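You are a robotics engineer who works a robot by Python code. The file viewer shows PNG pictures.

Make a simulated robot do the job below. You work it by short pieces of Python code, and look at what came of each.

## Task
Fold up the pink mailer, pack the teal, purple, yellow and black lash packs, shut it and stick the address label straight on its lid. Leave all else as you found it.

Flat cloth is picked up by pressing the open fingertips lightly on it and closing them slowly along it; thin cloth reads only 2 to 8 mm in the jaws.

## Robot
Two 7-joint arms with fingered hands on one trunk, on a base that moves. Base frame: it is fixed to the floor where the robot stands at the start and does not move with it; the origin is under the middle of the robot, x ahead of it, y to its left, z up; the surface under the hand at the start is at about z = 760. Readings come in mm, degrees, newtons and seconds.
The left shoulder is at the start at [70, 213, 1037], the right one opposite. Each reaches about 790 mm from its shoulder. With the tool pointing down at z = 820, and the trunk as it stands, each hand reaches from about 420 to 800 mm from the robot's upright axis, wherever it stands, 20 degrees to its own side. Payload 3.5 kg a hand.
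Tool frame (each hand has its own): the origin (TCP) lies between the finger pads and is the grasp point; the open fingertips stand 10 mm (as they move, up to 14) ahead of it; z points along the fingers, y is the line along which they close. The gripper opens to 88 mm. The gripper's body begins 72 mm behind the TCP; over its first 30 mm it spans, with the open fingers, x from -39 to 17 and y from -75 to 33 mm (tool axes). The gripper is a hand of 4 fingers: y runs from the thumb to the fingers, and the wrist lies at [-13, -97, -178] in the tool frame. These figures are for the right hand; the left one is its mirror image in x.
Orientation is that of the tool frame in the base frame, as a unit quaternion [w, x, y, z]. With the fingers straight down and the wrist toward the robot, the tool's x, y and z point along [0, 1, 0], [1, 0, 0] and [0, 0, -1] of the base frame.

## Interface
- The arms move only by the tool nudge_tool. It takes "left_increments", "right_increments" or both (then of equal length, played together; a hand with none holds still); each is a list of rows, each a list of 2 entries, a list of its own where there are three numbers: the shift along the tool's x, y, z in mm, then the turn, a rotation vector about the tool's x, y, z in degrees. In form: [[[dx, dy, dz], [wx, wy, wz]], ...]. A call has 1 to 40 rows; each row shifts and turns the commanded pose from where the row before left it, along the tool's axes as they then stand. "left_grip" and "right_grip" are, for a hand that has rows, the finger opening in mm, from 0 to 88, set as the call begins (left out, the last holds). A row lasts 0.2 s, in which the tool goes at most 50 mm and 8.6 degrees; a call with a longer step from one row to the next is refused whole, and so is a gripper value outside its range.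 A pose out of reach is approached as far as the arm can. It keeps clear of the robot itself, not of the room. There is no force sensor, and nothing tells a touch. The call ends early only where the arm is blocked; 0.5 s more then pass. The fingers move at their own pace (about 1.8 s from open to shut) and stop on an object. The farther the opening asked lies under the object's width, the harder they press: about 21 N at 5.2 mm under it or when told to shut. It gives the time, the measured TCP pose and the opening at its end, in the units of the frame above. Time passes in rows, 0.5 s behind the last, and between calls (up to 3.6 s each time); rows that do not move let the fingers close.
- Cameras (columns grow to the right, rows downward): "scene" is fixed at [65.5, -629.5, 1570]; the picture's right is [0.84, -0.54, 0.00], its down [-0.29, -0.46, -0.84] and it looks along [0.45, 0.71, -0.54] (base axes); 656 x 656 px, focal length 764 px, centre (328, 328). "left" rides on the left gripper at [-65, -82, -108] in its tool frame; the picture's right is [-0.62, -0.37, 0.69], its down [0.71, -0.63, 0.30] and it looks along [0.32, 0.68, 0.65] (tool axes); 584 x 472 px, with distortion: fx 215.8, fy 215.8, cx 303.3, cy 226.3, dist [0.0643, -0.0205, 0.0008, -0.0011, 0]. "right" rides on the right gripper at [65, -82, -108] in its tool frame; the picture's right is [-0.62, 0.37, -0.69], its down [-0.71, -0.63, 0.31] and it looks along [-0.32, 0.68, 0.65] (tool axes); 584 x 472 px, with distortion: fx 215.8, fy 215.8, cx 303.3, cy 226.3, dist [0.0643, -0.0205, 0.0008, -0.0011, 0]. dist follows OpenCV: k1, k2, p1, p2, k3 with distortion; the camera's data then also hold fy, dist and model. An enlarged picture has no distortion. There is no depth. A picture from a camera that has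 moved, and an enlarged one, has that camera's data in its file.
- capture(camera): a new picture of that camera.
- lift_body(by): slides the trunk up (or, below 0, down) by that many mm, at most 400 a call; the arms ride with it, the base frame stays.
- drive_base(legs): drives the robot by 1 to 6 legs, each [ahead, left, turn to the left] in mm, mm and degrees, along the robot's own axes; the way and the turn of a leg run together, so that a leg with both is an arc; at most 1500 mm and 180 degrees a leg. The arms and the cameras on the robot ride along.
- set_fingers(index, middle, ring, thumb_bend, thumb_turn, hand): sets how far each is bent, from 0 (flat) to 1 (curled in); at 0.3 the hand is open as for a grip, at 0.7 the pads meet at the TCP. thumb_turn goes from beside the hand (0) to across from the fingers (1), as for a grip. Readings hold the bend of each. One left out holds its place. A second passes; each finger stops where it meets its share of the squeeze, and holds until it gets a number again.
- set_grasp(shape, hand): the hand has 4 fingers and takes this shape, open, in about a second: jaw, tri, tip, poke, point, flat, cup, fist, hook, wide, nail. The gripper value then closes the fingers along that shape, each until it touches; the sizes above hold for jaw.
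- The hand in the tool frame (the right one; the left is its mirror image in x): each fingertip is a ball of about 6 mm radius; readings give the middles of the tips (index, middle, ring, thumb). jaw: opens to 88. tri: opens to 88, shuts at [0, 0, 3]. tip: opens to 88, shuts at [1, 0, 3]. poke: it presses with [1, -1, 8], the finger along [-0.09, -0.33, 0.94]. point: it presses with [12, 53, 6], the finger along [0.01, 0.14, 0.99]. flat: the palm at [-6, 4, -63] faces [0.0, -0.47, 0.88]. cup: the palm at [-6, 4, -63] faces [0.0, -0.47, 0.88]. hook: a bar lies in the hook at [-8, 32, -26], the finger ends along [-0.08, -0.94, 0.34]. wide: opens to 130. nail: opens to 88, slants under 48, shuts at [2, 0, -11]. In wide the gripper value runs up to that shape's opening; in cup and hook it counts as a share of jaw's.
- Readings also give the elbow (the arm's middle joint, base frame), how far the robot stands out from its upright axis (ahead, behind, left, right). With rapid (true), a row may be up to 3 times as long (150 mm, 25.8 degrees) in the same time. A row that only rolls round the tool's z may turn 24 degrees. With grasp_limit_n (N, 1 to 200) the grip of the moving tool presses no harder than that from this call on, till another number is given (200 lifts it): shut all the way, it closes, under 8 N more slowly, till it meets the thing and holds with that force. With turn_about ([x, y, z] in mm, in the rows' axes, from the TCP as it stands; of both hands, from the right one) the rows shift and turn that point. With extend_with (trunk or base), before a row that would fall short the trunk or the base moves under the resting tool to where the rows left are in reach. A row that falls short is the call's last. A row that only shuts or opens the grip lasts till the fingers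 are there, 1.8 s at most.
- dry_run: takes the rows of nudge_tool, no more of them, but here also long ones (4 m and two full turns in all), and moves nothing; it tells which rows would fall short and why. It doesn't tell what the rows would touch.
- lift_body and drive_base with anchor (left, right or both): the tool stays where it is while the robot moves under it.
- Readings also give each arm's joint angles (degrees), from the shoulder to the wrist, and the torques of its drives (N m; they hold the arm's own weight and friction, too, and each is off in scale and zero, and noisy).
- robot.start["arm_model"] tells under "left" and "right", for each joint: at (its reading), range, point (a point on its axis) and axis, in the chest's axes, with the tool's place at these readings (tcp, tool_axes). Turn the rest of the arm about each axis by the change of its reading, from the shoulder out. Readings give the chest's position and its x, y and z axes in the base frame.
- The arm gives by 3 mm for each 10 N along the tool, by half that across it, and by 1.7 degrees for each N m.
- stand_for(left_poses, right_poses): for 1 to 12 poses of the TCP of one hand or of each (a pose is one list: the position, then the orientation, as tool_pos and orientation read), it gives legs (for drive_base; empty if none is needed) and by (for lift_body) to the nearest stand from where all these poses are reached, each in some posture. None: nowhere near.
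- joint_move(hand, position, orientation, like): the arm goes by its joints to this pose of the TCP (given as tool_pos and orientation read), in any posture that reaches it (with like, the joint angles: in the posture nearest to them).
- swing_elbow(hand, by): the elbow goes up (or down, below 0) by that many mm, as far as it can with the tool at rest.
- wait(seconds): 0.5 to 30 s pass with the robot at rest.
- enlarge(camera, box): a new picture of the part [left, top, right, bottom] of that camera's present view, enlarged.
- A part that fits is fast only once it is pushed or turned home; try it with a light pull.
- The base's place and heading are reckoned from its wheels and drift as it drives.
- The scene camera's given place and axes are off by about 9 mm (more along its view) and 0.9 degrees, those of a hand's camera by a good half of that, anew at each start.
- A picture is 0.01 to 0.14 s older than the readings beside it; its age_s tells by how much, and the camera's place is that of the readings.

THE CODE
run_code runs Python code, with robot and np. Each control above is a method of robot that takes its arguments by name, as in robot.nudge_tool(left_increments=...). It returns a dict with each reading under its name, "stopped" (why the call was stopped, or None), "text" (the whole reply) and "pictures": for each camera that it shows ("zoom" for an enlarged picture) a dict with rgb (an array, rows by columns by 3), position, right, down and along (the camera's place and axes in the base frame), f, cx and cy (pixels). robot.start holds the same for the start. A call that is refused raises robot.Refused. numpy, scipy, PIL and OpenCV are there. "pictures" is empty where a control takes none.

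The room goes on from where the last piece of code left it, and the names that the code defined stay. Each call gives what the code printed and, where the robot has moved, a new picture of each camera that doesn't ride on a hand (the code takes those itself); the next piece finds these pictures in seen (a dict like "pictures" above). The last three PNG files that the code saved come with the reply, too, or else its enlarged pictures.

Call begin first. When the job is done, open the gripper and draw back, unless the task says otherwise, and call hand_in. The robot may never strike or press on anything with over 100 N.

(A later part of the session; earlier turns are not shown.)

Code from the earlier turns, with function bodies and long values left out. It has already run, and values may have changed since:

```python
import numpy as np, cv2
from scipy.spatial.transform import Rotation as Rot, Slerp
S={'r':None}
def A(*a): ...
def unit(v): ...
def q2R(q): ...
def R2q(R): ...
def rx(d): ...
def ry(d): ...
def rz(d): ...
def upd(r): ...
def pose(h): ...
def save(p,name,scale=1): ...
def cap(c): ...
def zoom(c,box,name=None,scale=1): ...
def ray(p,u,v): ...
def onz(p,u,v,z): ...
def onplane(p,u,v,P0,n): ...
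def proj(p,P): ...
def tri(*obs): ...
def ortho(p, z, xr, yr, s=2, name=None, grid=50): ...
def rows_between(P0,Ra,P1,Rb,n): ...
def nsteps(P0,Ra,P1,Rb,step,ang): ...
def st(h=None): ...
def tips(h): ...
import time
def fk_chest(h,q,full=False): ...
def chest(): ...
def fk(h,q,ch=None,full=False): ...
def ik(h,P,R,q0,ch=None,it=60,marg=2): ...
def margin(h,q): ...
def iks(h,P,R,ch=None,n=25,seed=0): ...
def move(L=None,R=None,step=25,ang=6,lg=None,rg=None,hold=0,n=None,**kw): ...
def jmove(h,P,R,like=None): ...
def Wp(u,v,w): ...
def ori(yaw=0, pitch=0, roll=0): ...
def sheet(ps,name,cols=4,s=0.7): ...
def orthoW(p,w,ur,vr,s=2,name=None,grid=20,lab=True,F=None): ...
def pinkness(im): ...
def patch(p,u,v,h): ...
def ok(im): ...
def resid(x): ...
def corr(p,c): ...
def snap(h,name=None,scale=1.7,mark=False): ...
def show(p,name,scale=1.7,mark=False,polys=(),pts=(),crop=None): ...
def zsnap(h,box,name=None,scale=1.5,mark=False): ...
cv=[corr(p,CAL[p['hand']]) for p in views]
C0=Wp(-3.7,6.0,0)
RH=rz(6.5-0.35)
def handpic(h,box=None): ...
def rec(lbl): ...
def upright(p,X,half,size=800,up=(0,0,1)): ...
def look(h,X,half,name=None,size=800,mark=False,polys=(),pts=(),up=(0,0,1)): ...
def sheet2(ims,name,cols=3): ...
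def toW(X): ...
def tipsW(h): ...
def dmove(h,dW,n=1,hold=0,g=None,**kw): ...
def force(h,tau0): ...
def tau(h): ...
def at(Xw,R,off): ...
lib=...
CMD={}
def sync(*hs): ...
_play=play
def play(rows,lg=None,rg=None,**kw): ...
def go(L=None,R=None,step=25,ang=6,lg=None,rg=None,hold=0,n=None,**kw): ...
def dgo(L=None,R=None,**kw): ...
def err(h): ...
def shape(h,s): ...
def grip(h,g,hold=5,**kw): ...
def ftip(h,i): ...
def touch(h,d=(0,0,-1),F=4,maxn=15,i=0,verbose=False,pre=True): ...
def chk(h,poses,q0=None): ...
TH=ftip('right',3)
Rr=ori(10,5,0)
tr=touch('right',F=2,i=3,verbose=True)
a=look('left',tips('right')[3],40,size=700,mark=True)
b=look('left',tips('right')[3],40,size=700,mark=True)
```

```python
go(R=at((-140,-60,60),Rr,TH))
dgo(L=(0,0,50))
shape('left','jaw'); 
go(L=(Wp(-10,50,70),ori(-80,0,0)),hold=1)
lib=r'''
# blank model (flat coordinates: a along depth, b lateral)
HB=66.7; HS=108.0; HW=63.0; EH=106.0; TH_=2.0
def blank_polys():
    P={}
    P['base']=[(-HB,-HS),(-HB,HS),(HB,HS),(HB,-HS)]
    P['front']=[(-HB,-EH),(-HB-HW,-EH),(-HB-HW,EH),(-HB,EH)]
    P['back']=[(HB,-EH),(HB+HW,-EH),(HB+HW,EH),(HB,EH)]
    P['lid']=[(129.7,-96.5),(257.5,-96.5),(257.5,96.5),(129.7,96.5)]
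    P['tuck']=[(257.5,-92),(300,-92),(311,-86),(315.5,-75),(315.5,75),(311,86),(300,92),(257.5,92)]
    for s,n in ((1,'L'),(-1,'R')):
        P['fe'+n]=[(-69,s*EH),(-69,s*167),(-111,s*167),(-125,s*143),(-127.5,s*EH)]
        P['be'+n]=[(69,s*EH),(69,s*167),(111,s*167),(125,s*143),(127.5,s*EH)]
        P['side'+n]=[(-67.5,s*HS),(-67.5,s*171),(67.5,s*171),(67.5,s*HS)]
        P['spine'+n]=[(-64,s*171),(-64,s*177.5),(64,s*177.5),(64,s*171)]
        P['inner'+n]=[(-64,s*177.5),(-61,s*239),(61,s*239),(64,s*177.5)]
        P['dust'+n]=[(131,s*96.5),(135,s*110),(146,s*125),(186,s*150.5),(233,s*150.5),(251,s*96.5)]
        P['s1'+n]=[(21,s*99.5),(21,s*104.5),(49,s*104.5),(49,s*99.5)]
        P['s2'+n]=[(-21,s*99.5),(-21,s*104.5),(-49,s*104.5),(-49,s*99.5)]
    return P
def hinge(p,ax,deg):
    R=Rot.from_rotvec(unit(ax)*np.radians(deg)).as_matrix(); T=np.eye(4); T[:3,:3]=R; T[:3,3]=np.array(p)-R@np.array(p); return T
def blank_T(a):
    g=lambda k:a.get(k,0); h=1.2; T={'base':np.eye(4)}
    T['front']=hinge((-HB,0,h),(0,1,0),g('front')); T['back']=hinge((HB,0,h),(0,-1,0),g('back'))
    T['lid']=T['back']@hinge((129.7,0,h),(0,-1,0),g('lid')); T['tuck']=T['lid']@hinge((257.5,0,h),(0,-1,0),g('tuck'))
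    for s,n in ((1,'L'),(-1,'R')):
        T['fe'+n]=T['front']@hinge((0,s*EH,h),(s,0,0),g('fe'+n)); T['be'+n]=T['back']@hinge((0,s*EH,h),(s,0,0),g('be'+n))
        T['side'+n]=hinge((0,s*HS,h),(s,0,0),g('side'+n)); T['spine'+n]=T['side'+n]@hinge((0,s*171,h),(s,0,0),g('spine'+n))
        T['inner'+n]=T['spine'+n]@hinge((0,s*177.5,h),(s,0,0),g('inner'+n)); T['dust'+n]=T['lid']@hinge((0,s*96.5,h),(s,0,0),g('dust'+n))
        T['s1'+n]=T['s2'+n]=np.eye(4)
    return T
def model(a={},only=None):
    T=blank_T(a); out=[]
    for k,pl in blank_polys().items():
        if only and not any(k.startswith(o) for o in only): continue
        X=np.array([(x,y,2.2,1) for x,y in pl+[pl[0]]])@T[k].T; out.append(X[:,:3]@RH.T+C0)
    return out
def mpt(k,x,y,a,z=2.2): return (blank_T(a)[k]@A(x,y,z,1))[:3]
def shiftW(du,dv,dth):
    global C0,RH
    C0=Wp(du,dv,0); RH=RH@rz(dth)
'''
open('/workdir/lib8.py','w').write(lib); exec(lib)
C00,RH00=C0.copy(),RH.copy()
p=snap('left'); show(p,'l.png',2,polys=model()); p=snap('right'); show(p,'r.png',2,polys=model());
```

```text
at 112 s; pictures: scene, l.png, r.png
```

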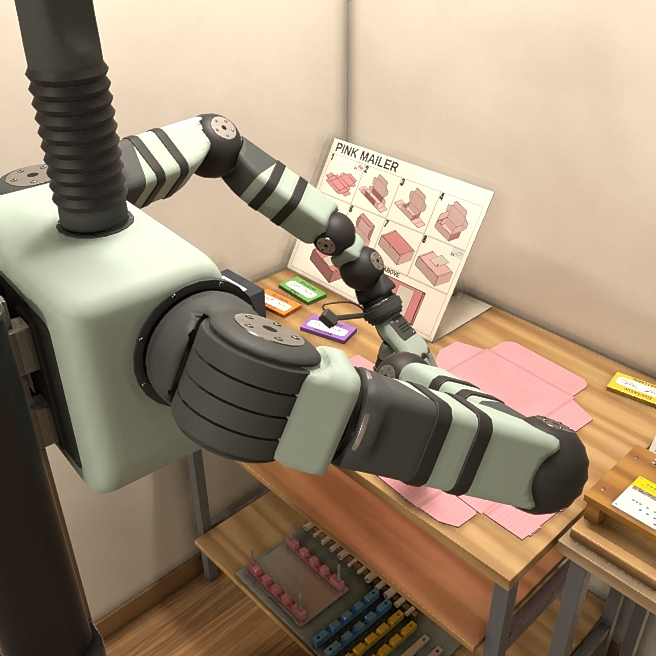

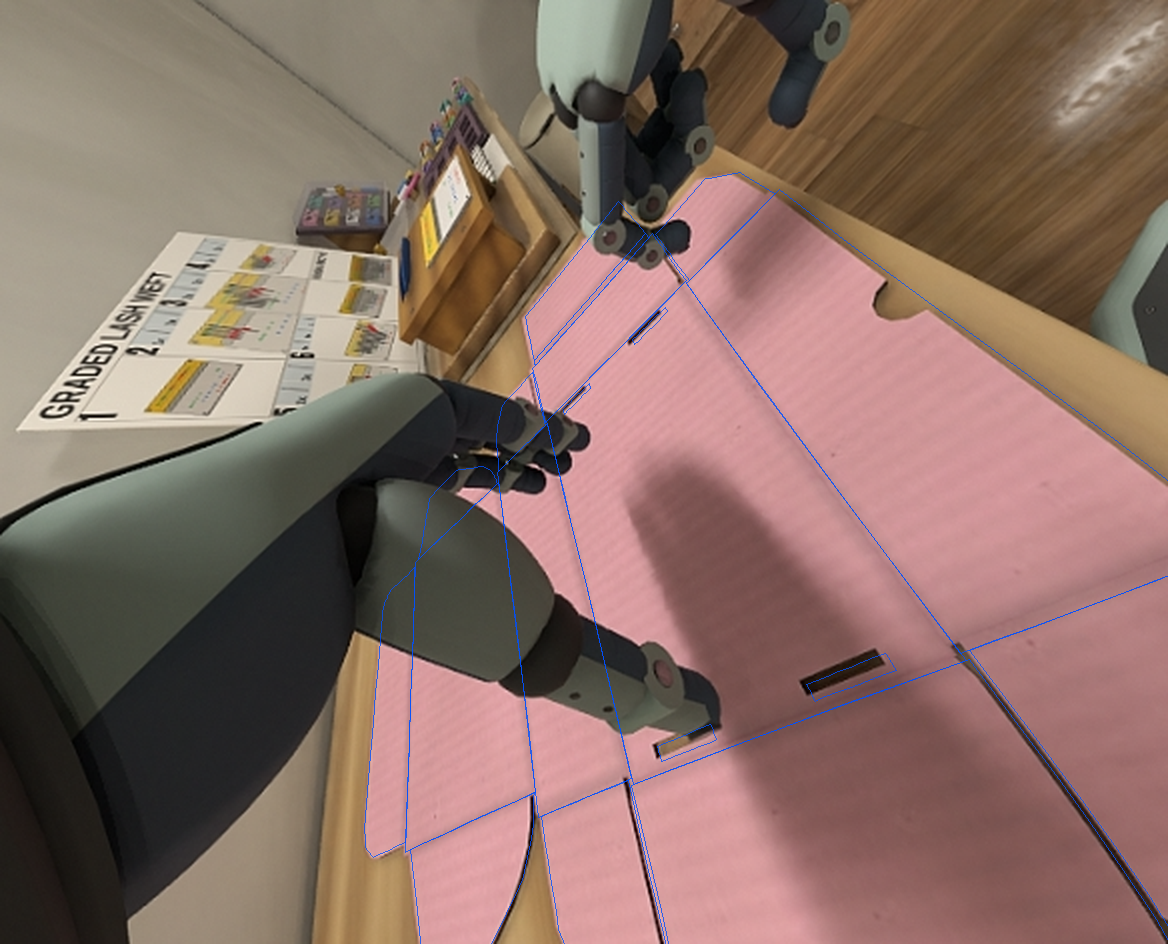

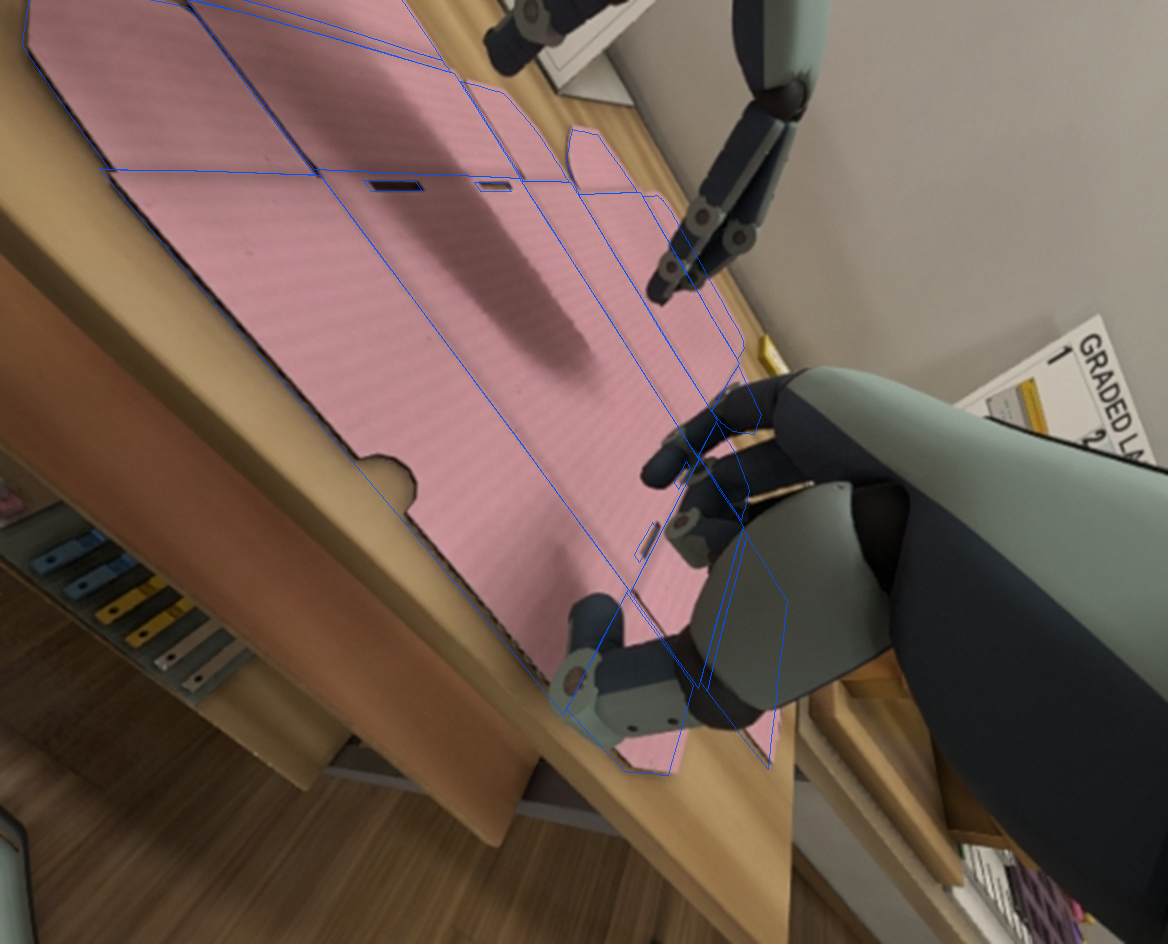

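```python
shiftW(0.7,-0.5,0)
go(L=(Wp(-5,45,18),ori(-85,-1,0)),hold=1); print(tipsW('left'))
tl=touch('left',F=12,i=1); print(tipsW('left'))
Rr=ori(5,0,0)
TH=ftip('right',3)
go(R=[at((-138,-55,30),Rr,TH),at((-138,-55,11),Rr,TH)],hold=1); print(err('right'),tipsW('right')[[0,3]])
```

```text
[[-7.6 -5.9 14.7]
 [ 7.3 -4.5 14. ]
 [20.6 -4.5 15.9]
 [-9.3 95.5 17.8]]
touch left tip [ 9.3 -5.5  9.6] F [  1.9  -1.2 -12.3] err [-0.7  0.   6.4]
[[-7.4 -5.1 10.1]
 [ 9.3 -5.5  9.6]
 [20.8 -3.7 11.4]
 [-8.9 96.3 10.8]]
(array([2.9, 1.4, 0.2]), array([-0.3,  0. , -0. ])) [[ -79.1  -47.1    9.3]
 [-135.1  -53.5   11.2]]
at 120 s; pictures: scene
```

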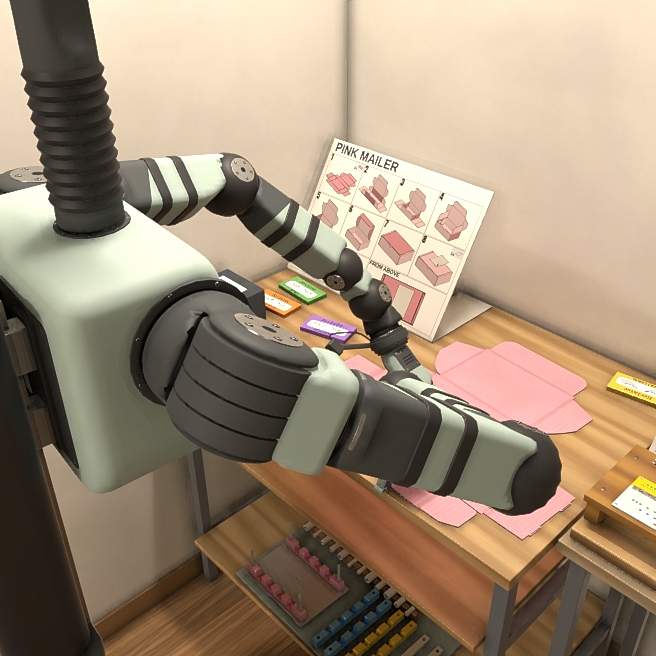

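```python
Rr=ori(5,5,0)
go(R=[at((-140,-55,14),Rr,TH),at((-140,-55,11),Rr,TH)],hold=1); print(err('right'),tipsW('right')[[0,3]])
tr=touch('right',d=(0,0,-0.7),F=1.5,i=3,verbose=True)
for k in range(14):
    dmove('right',(1,0,0)); f=force('right',tr); print(k,tipsW('right')[3],f,err('right')[0])
    if f[2]<-3: dmove('right',(0,0,0.6))
    if f[0]>8: break
ims=[look('left',Wp(-130,-55,5),30,size=600,mark=False)['im']]
for k in range(10):
    dmove('right',(0.15,0,1)); f=force('right',tr); print(k,tipsW('right')[3],f,err('right')[0])
    if k%2==1: ims.append(look('left',Wp(-130,-55,5),30,size=600,mark=False)['im'])
sheet2(ims,'s.png',3)
```

```text
(array([3.5, 1.7, 0.2]), array([0.1, 0.4, 0.1])) [[ -80.5  -46.7   14. ]
 [-136.5  -53.3   11.4]]
0 [-139.6  -53.5   10.4] [-1.3 -0.8  2.2] [0.3 1.5 0.9]
1 [-140.4  -54.6    9.3] [-0.9 -0.6  1.4] [-0.5  0.4  0.5]
2 [-140.4  -54.5    9.4] [-1.  -0.7  1.8] [-0.5  0.5  1.3]
3 [-140.3  -53.2    7.9] [-0.5 -0.6  1. ] [-0.4  1.9  0.5]
4 [-140.1  -54.8    8.5] [-1.5 -0.9  2.3] [-0.2  0.2  1.8]
5 [-140.3  -54.5    8.6] [-1.9 -1.1  2.2] [-0.4  0.6  2.6]
6 [-139.5  -54.7    7.1] [-0.  -0.5 -1.9] [0.5 0.4 1.9]
touch right tip [-139.5  -54.7    7.1] F [-0.  -0.5 -1.9] err [0.5 0.4 1.9]
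0 [-138.9  -54.8    7.1] [ 1.2 -0.5 -4.1] [-0.   0.3  1.9]
1 [-137.6  -52.6    6.2] [-0.2 -0.5 -1.6] [0.5 0.7 1.9]
2 [-137.3  -53.1    7.5] [ 1.6 -1.1 -4.3] [-0.2  0.9  1.8]
3 [-137.4  -52.6    7.3] [-1.6 -1.   1.5] [-0.7  1.8  1.2]
4 [-136.1  -54.1    6.8] [-0.1 -0.6 -0.2] [-0.3  0.2  0.7]
5 [-134.2  -53.5    6.6] [-1.3 -0.9  0.1] [0.6 0.8 0.5]
6 [-134.3  -53.3    6.6] [ 0.2  0.4 -1.3] [-0.5  1.   0.5]
7 [-134.3  -53.8    7.4] [-0.5 -1.1  0.6] [-1.6  0.5  1.3]
8 [-132.6  -53.3    7.7] [ 0.4 -1.4  0.4] [-1.   1.4  2.5]
9 [-132.3  -53.5    7.8] [ 3.3 -0.8 -2.4] [-1.7  1.2  2.6]
10 [-130.6  -53.6    7. ] [ 6.2 -0.5 -5.3] [-1.   1.1  1.8]
11 [-129.5  -53.6    8.3] [ 4.9  0.2 -1.4] [-2.5  0.9  1.2]
12 [-129.1  -53.7    8.2] [ 4.8 -0.9 -1.5] [-3.   0.8  1.1]
13 [-128.2  -53.7    7.1] [ 4.7  0.5 -2.7] [-2.5 -0.6  1.5]
0 [-128.3  -54.     7.4] [ 3.8 -0.2  2.1] [-2.7 -0.9  0.8]
1 [-127.1  -55.5    8.6] [4.3 0.1 0.4] [-2.2 -1.1  0.4]
2 [-127.2  -54.8   10.5] [ 3.  -0.4  2.8] [-2.5 -0.5  1.2]
3 [-126.5  -53.8   10. ] [ 2.3 -0.6  3.2] [-1.9  0.6 -0.3]
4 [-126.1  -54.9   12.3] [2.7 0.2 2.6] [-1.6 -0.5  1. ]
5 [-128.2  -54.8   12.6] [3.8 0.1 0.9] [-2.3 -1.   0.4]
6 [-124.1  -52.1   15.1] [-1.5 -1.   1.9] [-0.1  1.5  0.9]
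7 [-126.3  -53.3   15.2] [-0.7 -0.6  1.1] [-0.5  1.7 -0.2]
8 [-127.1  -54.9   16.6] [-0.9 -1.1  1.6] [-1.5  0.   0.2]
9 [-125.8  -54.    18.9] [-1.6 -1.3  1.6] [-0.3  1.   1.6]
at 141 s; pictures: scene, s.png
```

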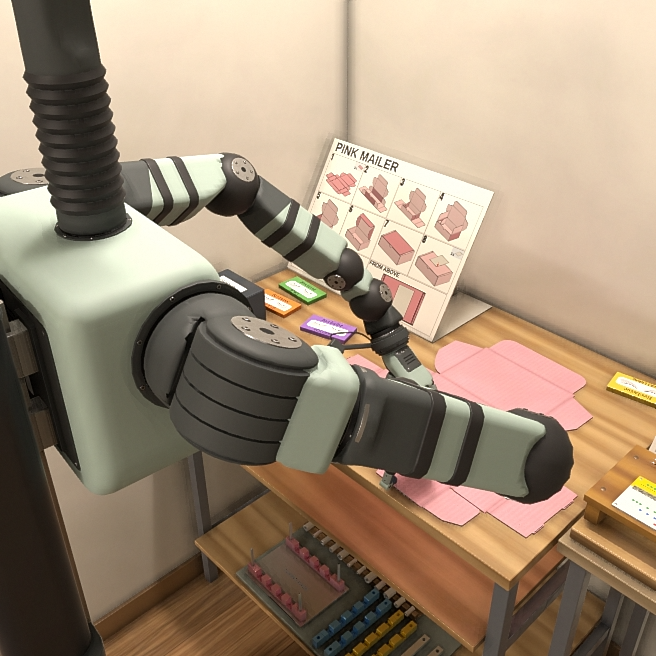

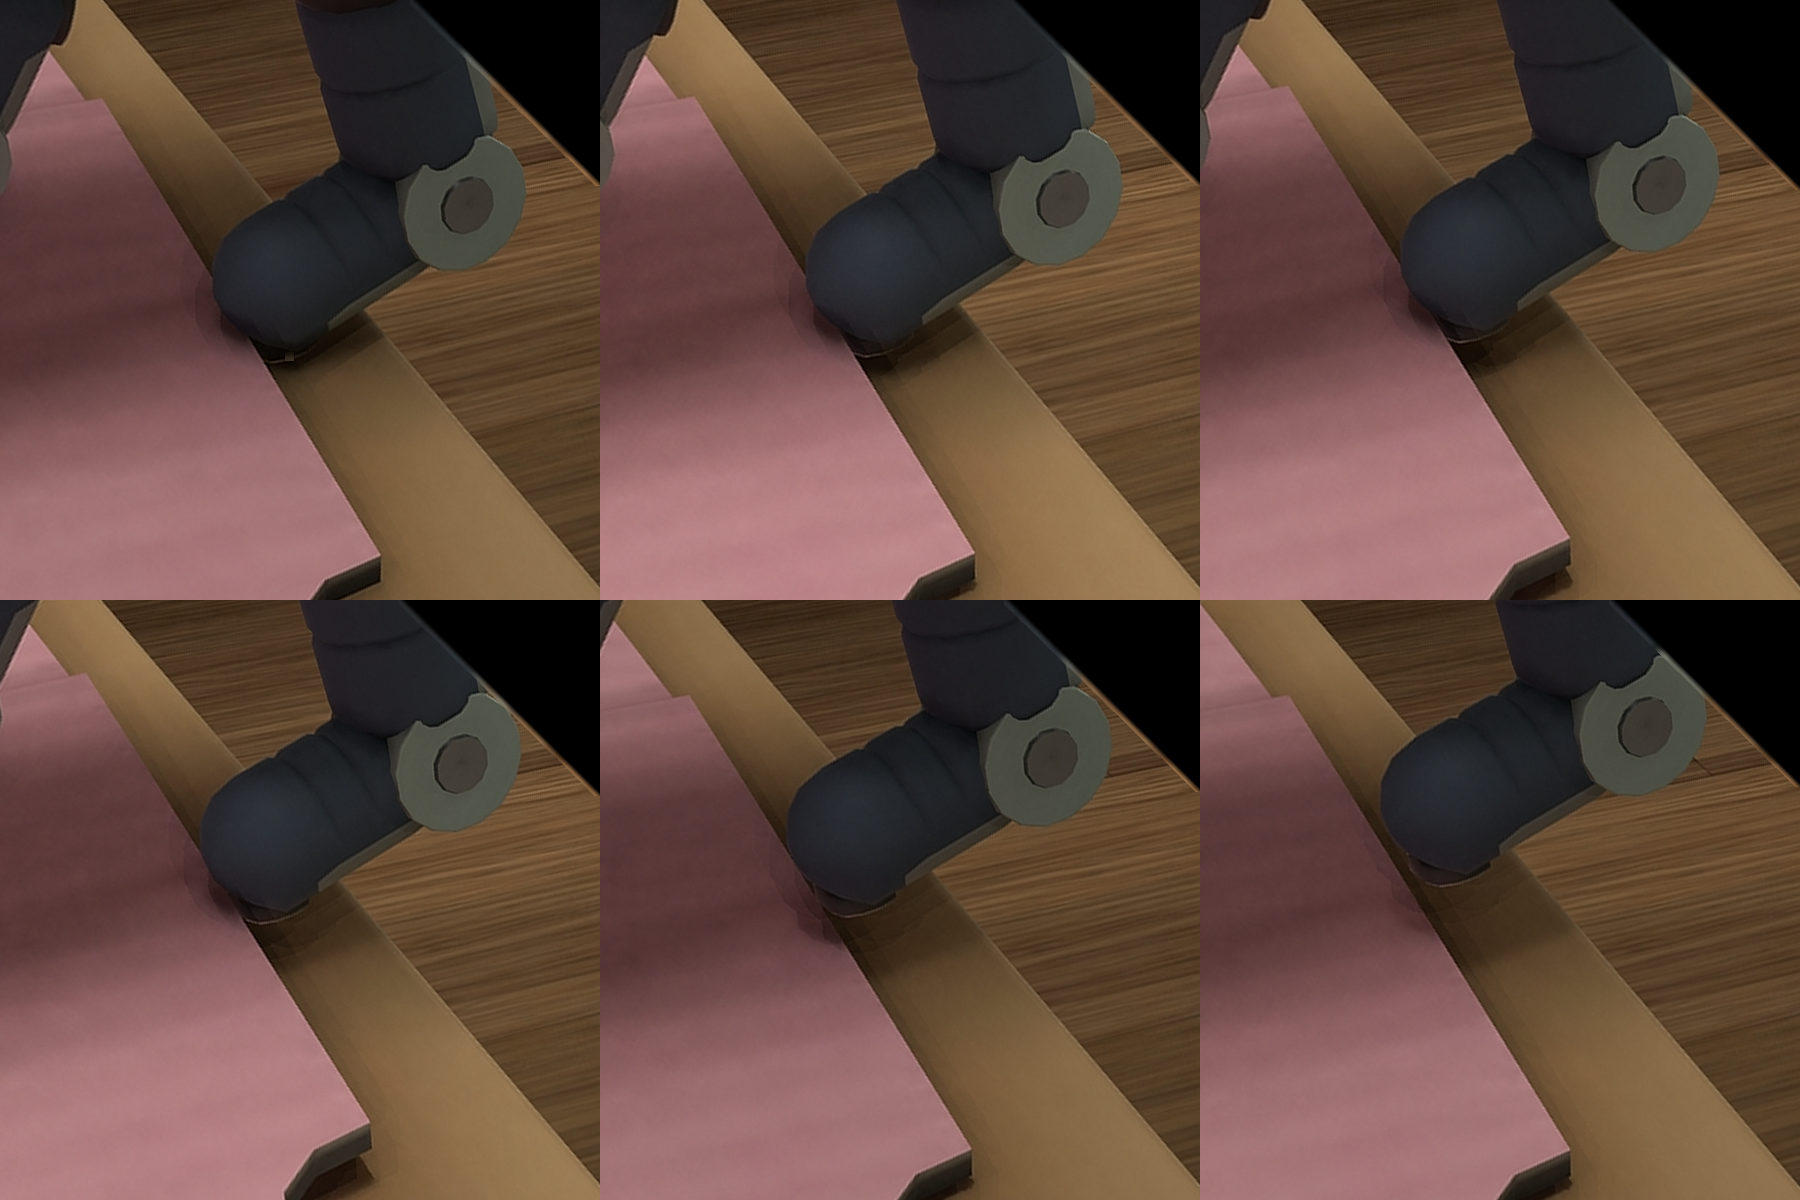

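```python
go(R=at((-150,-90,70),ori(20,0,0),TH))
dgo(L=(0,0,70),hold=1)
lib=r'''
from scipy.optimize import minimize
def classify(p):
    a=cv2.GaussianBlur(np.asarray(p['rgb']).astype(np.float32),(0,0),0.6)+3
    r,g,b=a[...,0],a[...,1],a[...,2]
    pk=np.clip(((b+0.5*r-1.5*g)/(r+g+b)-0.0)/0.07,0,1)
    valid=((r-g)/(r+g+b)>0.035)&(r>45)
    return pk,valid
def dense(poly,n=5): return np.concatenate([np.linspace(poly[i],poly[i+1],n,endpoint=False) for i in range(len(poly)-1)])
def render(p,a,d=(0,0,0),ss=2,skip=()):
    T=blank_T(a); H,W=p['rgb'].shape[:2]; M=np.zeros((H*ss,W*ss),np.uint8); Cc=Wp(d[0],d[1],0); Rr=RH@rz(d[2])
    PL=blank_polys(); order=['base']+[k for k in PL if k[:2] in('s1','s2')]+[k for k in PL if k!='base' and k[:2] not in('s1','s2')]
    for k in order:
        pl=PL[k]; X=(np.array([(x,y,2.0,1) for x,y in pl+[pl[0]]])@T[k].T)[:,:3]@Rr.T+Cc; X=dense(X)
        if ((X-p['position'])@p['along']).min()<-30: continue
        uv=(proj(p,X)+0.5)*ss-0.5
        cv2.fillPoly(M,[np.round(np.clip(uv,-5000,5000)*16).astype(np.int32)],0 if k[:2] in('s1','s2') else 255,cv2.LINE_8,4)
    return cv2.resize(M,(W,H),interpolation=cv2.INTER_AREA).astype(np.float32)/255
def fit(ps,a,keys=(),pose_=True,apply=True,d0=(0,0,0),init=4):
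    cl=[classify(p) for p in ps]; a=dict(a)
    def un(x):
        b=dict(a); o=3 if pose_ else 0
        for i,k in enumerate(keys): b[k]=a.get(k,0)+x[o+i]*2
        return b,((d0[0]+x[0],d0[1]+x[1],d0[2]+x[2]*0.4) if pose_ else (0,0,0))
    def cost(x):
        b,d=un(x); return sum(float((np.abs(render(p,b,d)-pk)*v).sum()) for p,(pk,v) in zip(ps,cl))
    n=(3 if pose_ else 0)+len(keys); x=np.zeros(n); c0=cost(x)
    for sc in (init,1.5):
        s=minimize(cost,x,method='Nelder-Mead',options={'initial_simplex':np.r_[[x],x+sc*np.eye(n)],'xatol':0.15,'fatol':2,'maxfev':60*n}); x=s.x
    b,d=un(x); print('fit',round(c0),'->',round(s.fun),'d',np.array(d),{k:round(b[k]) for k in keys})
    if apply and pose_: shiftW(*d); print('C0',C0,'heading',round(np.degrees(np.arctan2(RH[1,0],RH[0,0])),2))
    return b
def both(a=None,scale=1.6,name='s.png',only=None,mark=False):
    ps=[snap('left'),snap('right')]; draw(ps,a,scale,name,only,mark); return ps
def draw(ps,a=None,scale=1.6,name='s.png',only=None,mark=False):
    sheet2([show(p,None,scale,mark=mark,polys=model(a,only) if a is not None else ()) for p in ps],name,2)
'''
open('/workdir/lib9.py','w').write(lib); exec(lib)
ps=both(); t=time.time(); ANG=fit(ps,{}); print(time.time()-t); draw(ps,ANG)
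```

```text
fit 31404 -> 26750 d [ 5.2 -0.3  1.8] {}
C0 [693.6  77.3 760. ] heading 7.93
1.0138282775878906
at 143 s; pictures: scene, s.png
```

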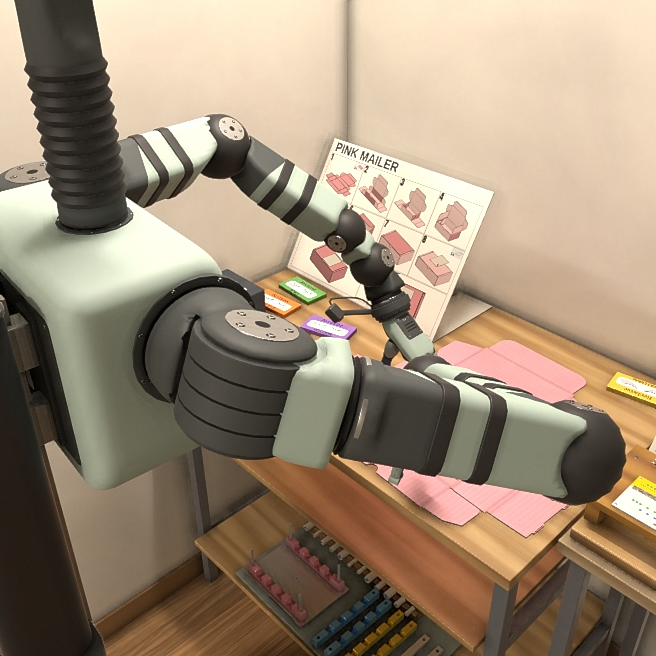

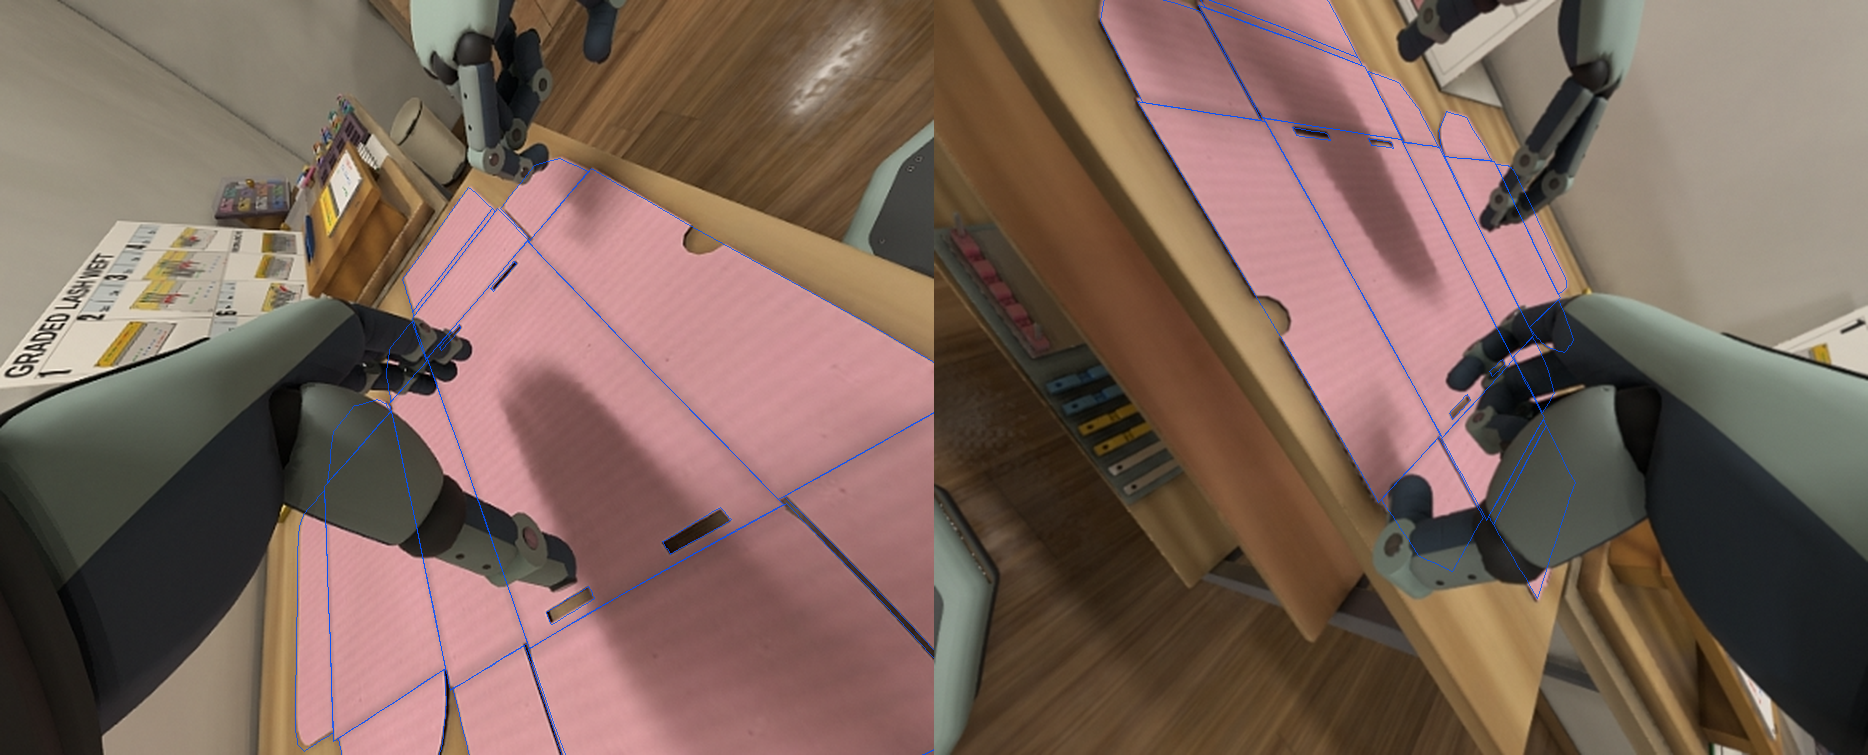

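```python
TF=(A(692,72,760),rz(11))
orthoW(cv[0],0,(-220,450),(-320,660),s=1.5,name='o1.png',grid=50,F=TF)
orthoW(cv[1],0,(-220,450),(-420,360),s=1.5,name='o2.png',grid=50,F=TF)
orthoW(cv[8],0,(-220,450),(-120,760),s=1.5,name='o3.png',grid=50,F=TF);
```

```text
at 143 s; pictures: o1.png, o2.png, o3.png
```

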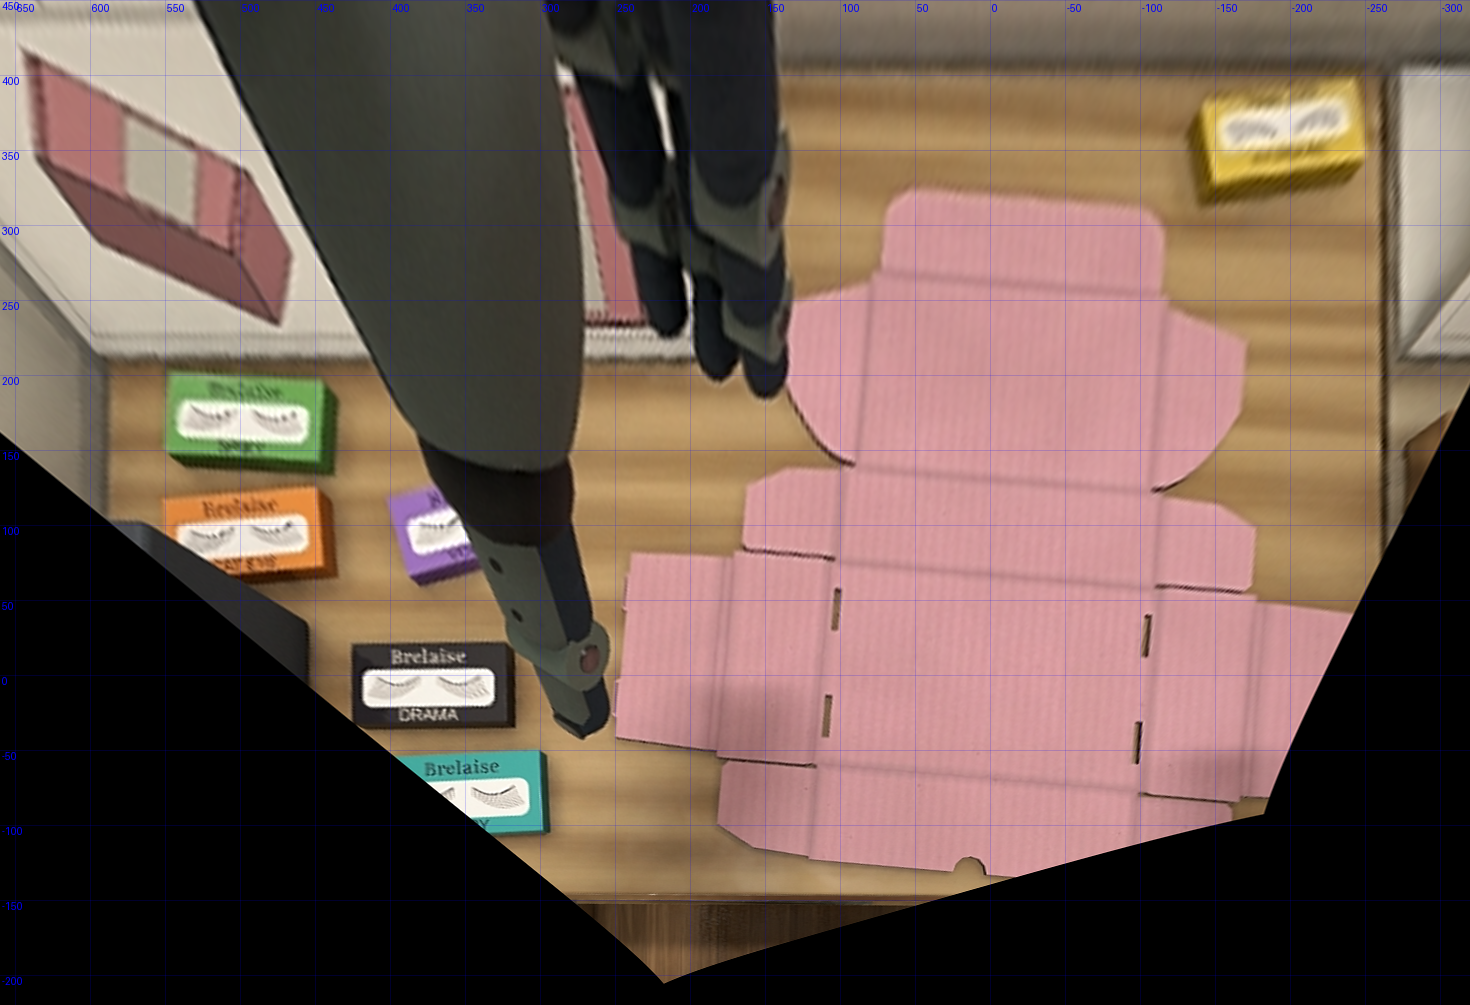

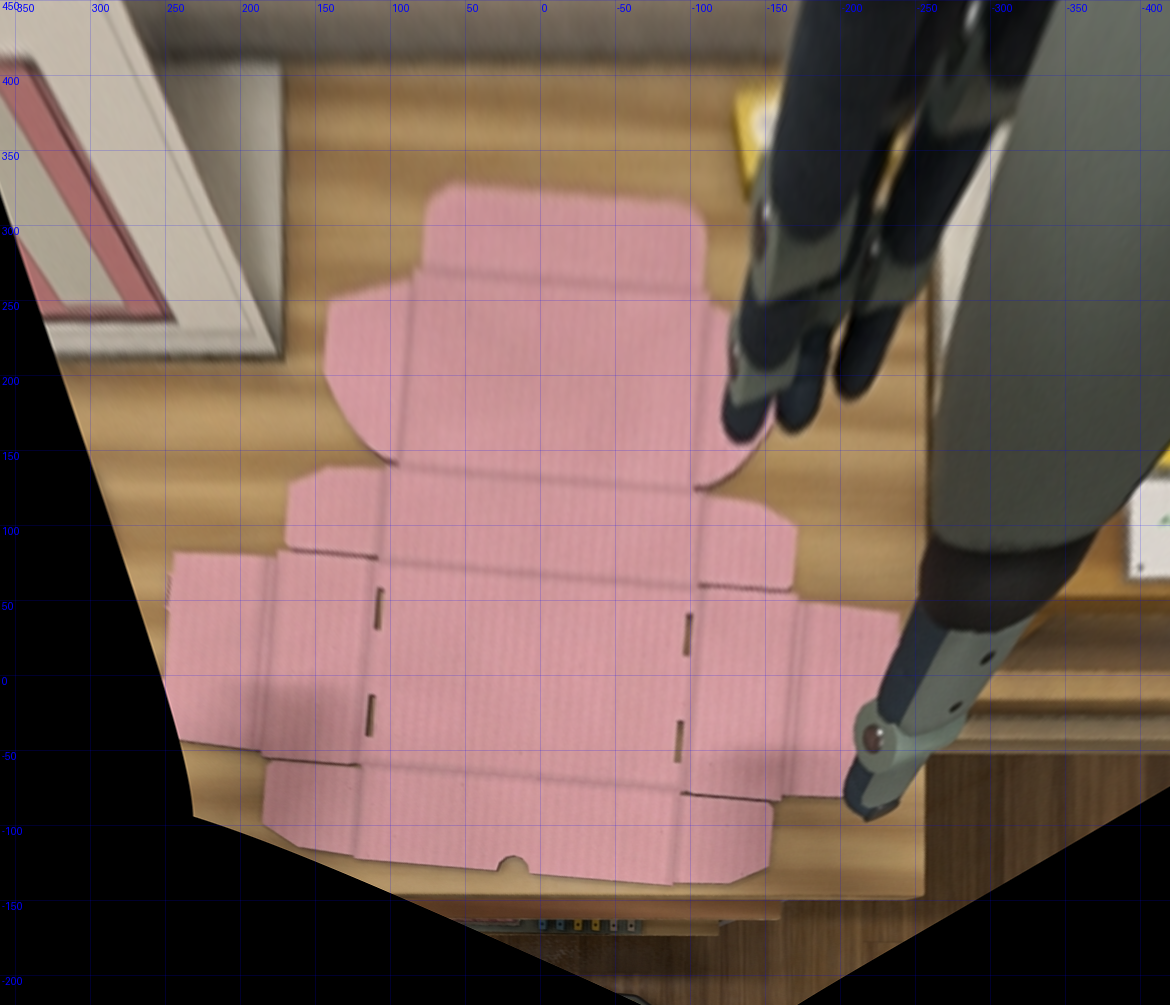

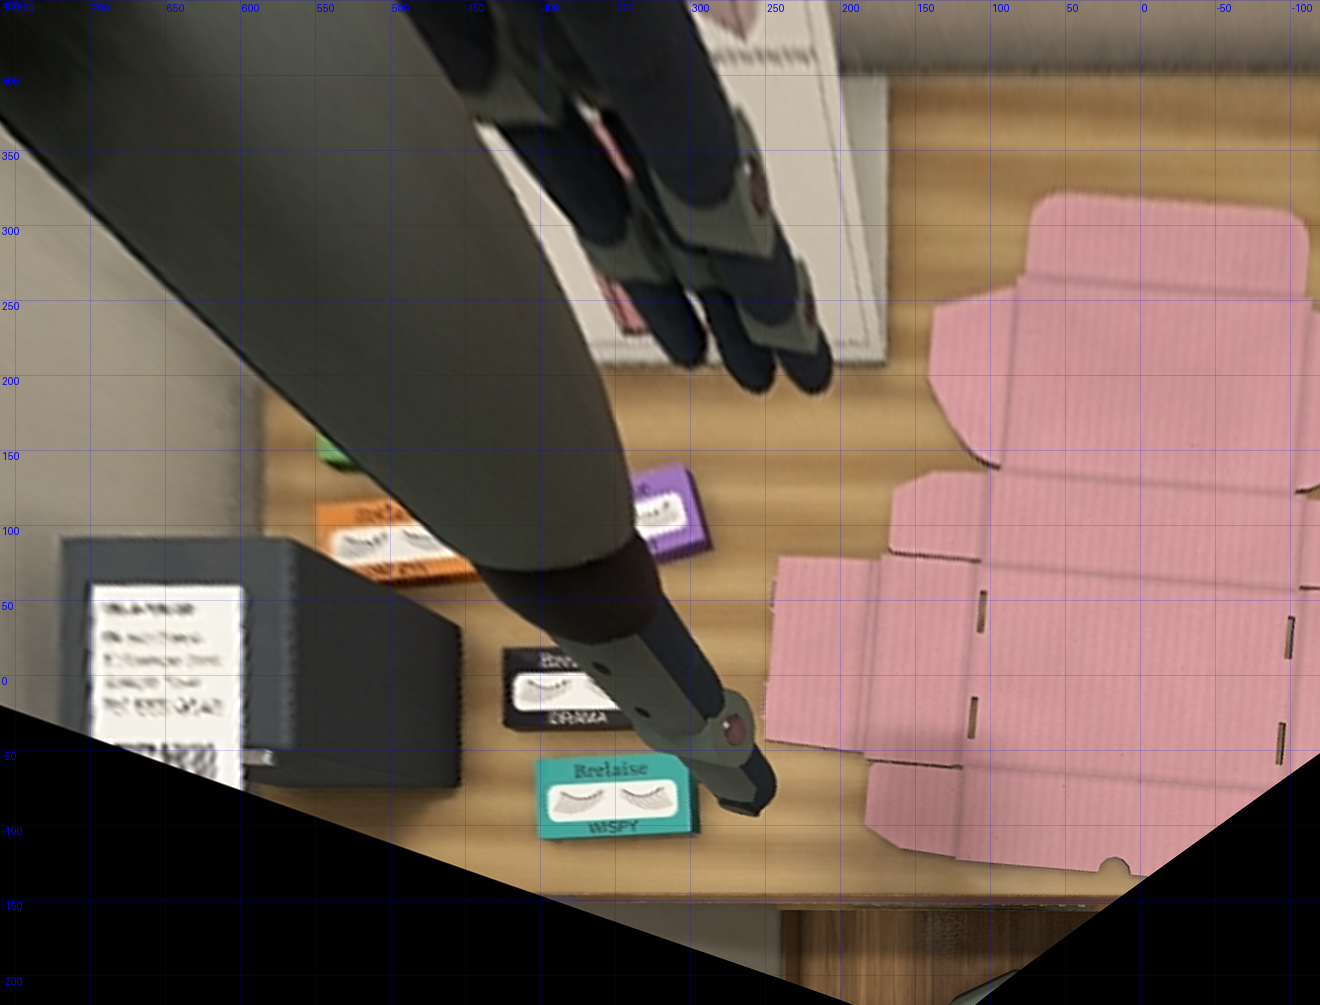

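```python
dgo(L=(0,0,30),R=(0,0,30))
upd(robot.drive_base(legs=[[-62,-32,4.4]])); print(S['r']['robot x, y, heading']); sync()
go(L=(Wp(-10,110,110),ori(-60,0,0)),R=(Wp(-10,-110,110),ori(60,0,0)),hold=2)
shape('right','jaw'); st()
ps=both(); Cb,Rb=C0.copy(),RH.copy(); ANG=fit(ps,{}); draw(ps,ANG)
# carry the table frame along with the odometry error
def carry(TF,Cb,Rb): return (C0+RH@Rb.T@(TF[0]-Cb), RH@Rb.T@TF[1])
TF=carry(TF,Cb,Rb); print(TF[0],np.degrees(np.arctan2(TF[1][1,0],TF[1][0,0])))
```

```text
[103.7, -22.8, 10.7]
left P [668.8 186.9 870.3] y [0.61, -0.79, 0.0] z [-0.0, -0.01, -1.0] g 81.9 jaw j [96, 24, 50, 70, 17, -22, -90] el [387, 350, 1211]
right P [695.6 -33.9 870.4] y [0.38, 0.93, 0.0] z [-0.0, 0.0, -1.0] g 79.9 jaw j [83, 35, 80, 76, 39, -8, -104] el [491, -317, 1169]
fit 32585 -> 31410 d [-0.9 -0.7 -0.3] {}
C0 [692.8  76.5 760. ] heading 7.64
[691.2  71.2 760. ] 10.712709472671518
at 149 s; pictures: scene, s.png
```

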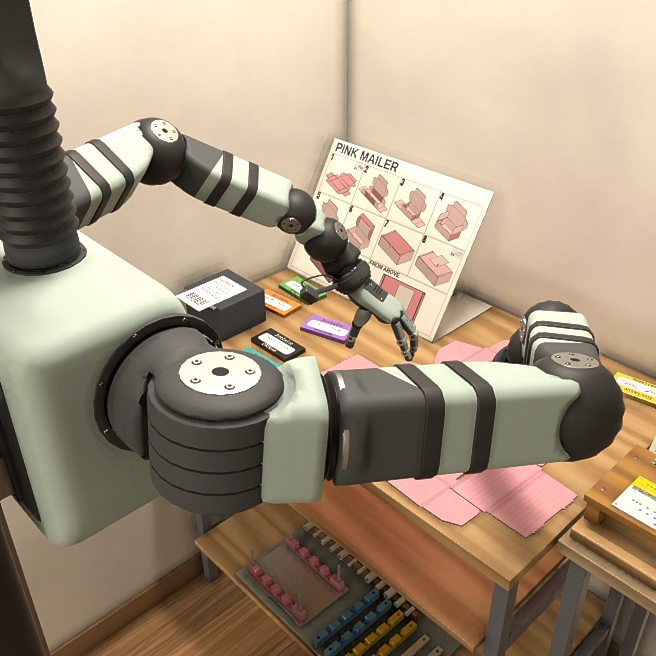

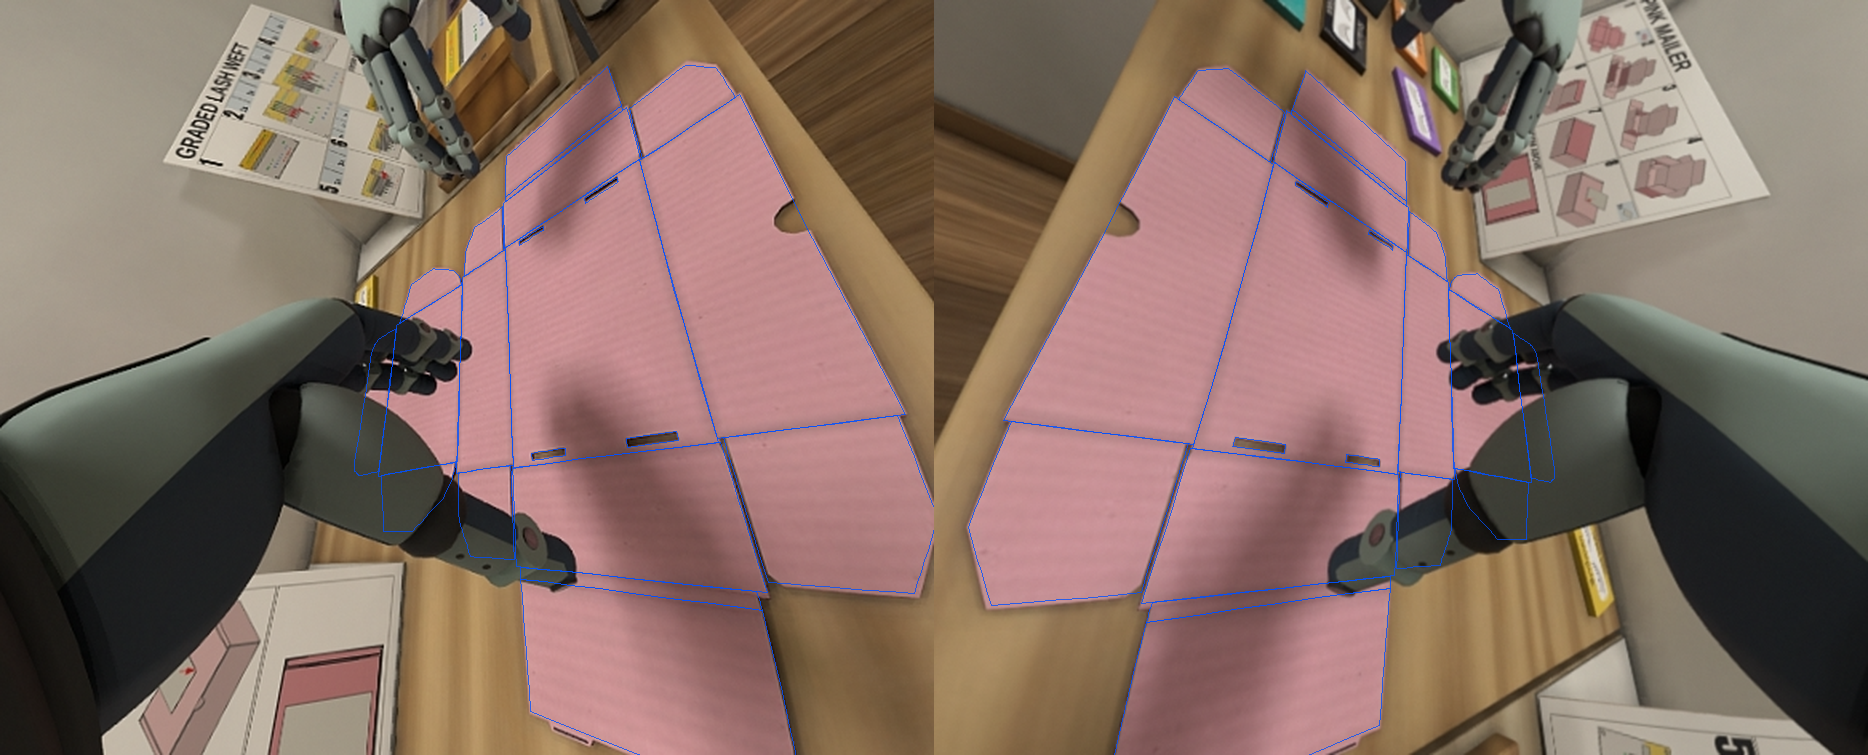

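```python
lib=r'''
def Tp(u,v,w): return TF[0]+TF[1]@A(u,v,w)
def toT(X): return (np.array(X)-TF[0])@TF[1]
def drag(Cn,Rn,hands=('left','right'),step=8):
    global C0,RH
    D=Rn@RH.T; T={h:(Cn+D@(CMD[h][0]-C0),D@CMD[h][1]) for h in hands}
    go(T.get('left'),T.get('right'),step=step,ang=2); C0,RH=Cn.copy(),Rn.copy()
'''
open('/workdir/lib10.py','w').write(lib); exec(lib)
go(L=(Wp(10,85,20),ori(-60,-1,0)),R=(Wp(10,-85,20),ori(60,-1,0)),hold=2,lg=80,rg=80); print(tipsW('left'),tipsW('right'))
tl=touch('left',F=6,i=1); tr=touch('right',F=6,i=1)
drag(Tp(-58,10,0),TF[1]); print(force('left',tl),force('right',tr))
dgo(L=(0,10,90),R=(0,-10,90),hold=2)
ps=both(); ANG=fit(ps,{},init=8); draw(ps,ANG); print(toT(C0))
```

```text
[[ 30.7  44.   16.8]
 [ 42.3  50.   17.4]
 [ 54.5  56.4  20. ]
 [-13.  124.6  20.7]] [[  23.6  -46.7   16.7]
 [  38.3  -50.1   17.9]
 [  50.3  -57.3   20.6]
 [ -15.9 -126.3   19.8]]
touch left tip [42.  51.2  9.8] F [-0.8 -0.5 -6.9] err [0.8 1.2 1.6]
touch right tip [ 38.  -50.5   9.6] F [ 1.7  2.  -8.5] err [-1.7 -0.2  4.4]
[-2.1  0.4 -3.3] [-2.3  1.2 -6.9]
fit 131274 -> 24134 d [60.4 -5.6 -3. ] {}
C0 [692.7  76.  760. ] heading 7.66
[2.4 4.4 0. ]
at 166 s; pictures: scene, s.png
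```

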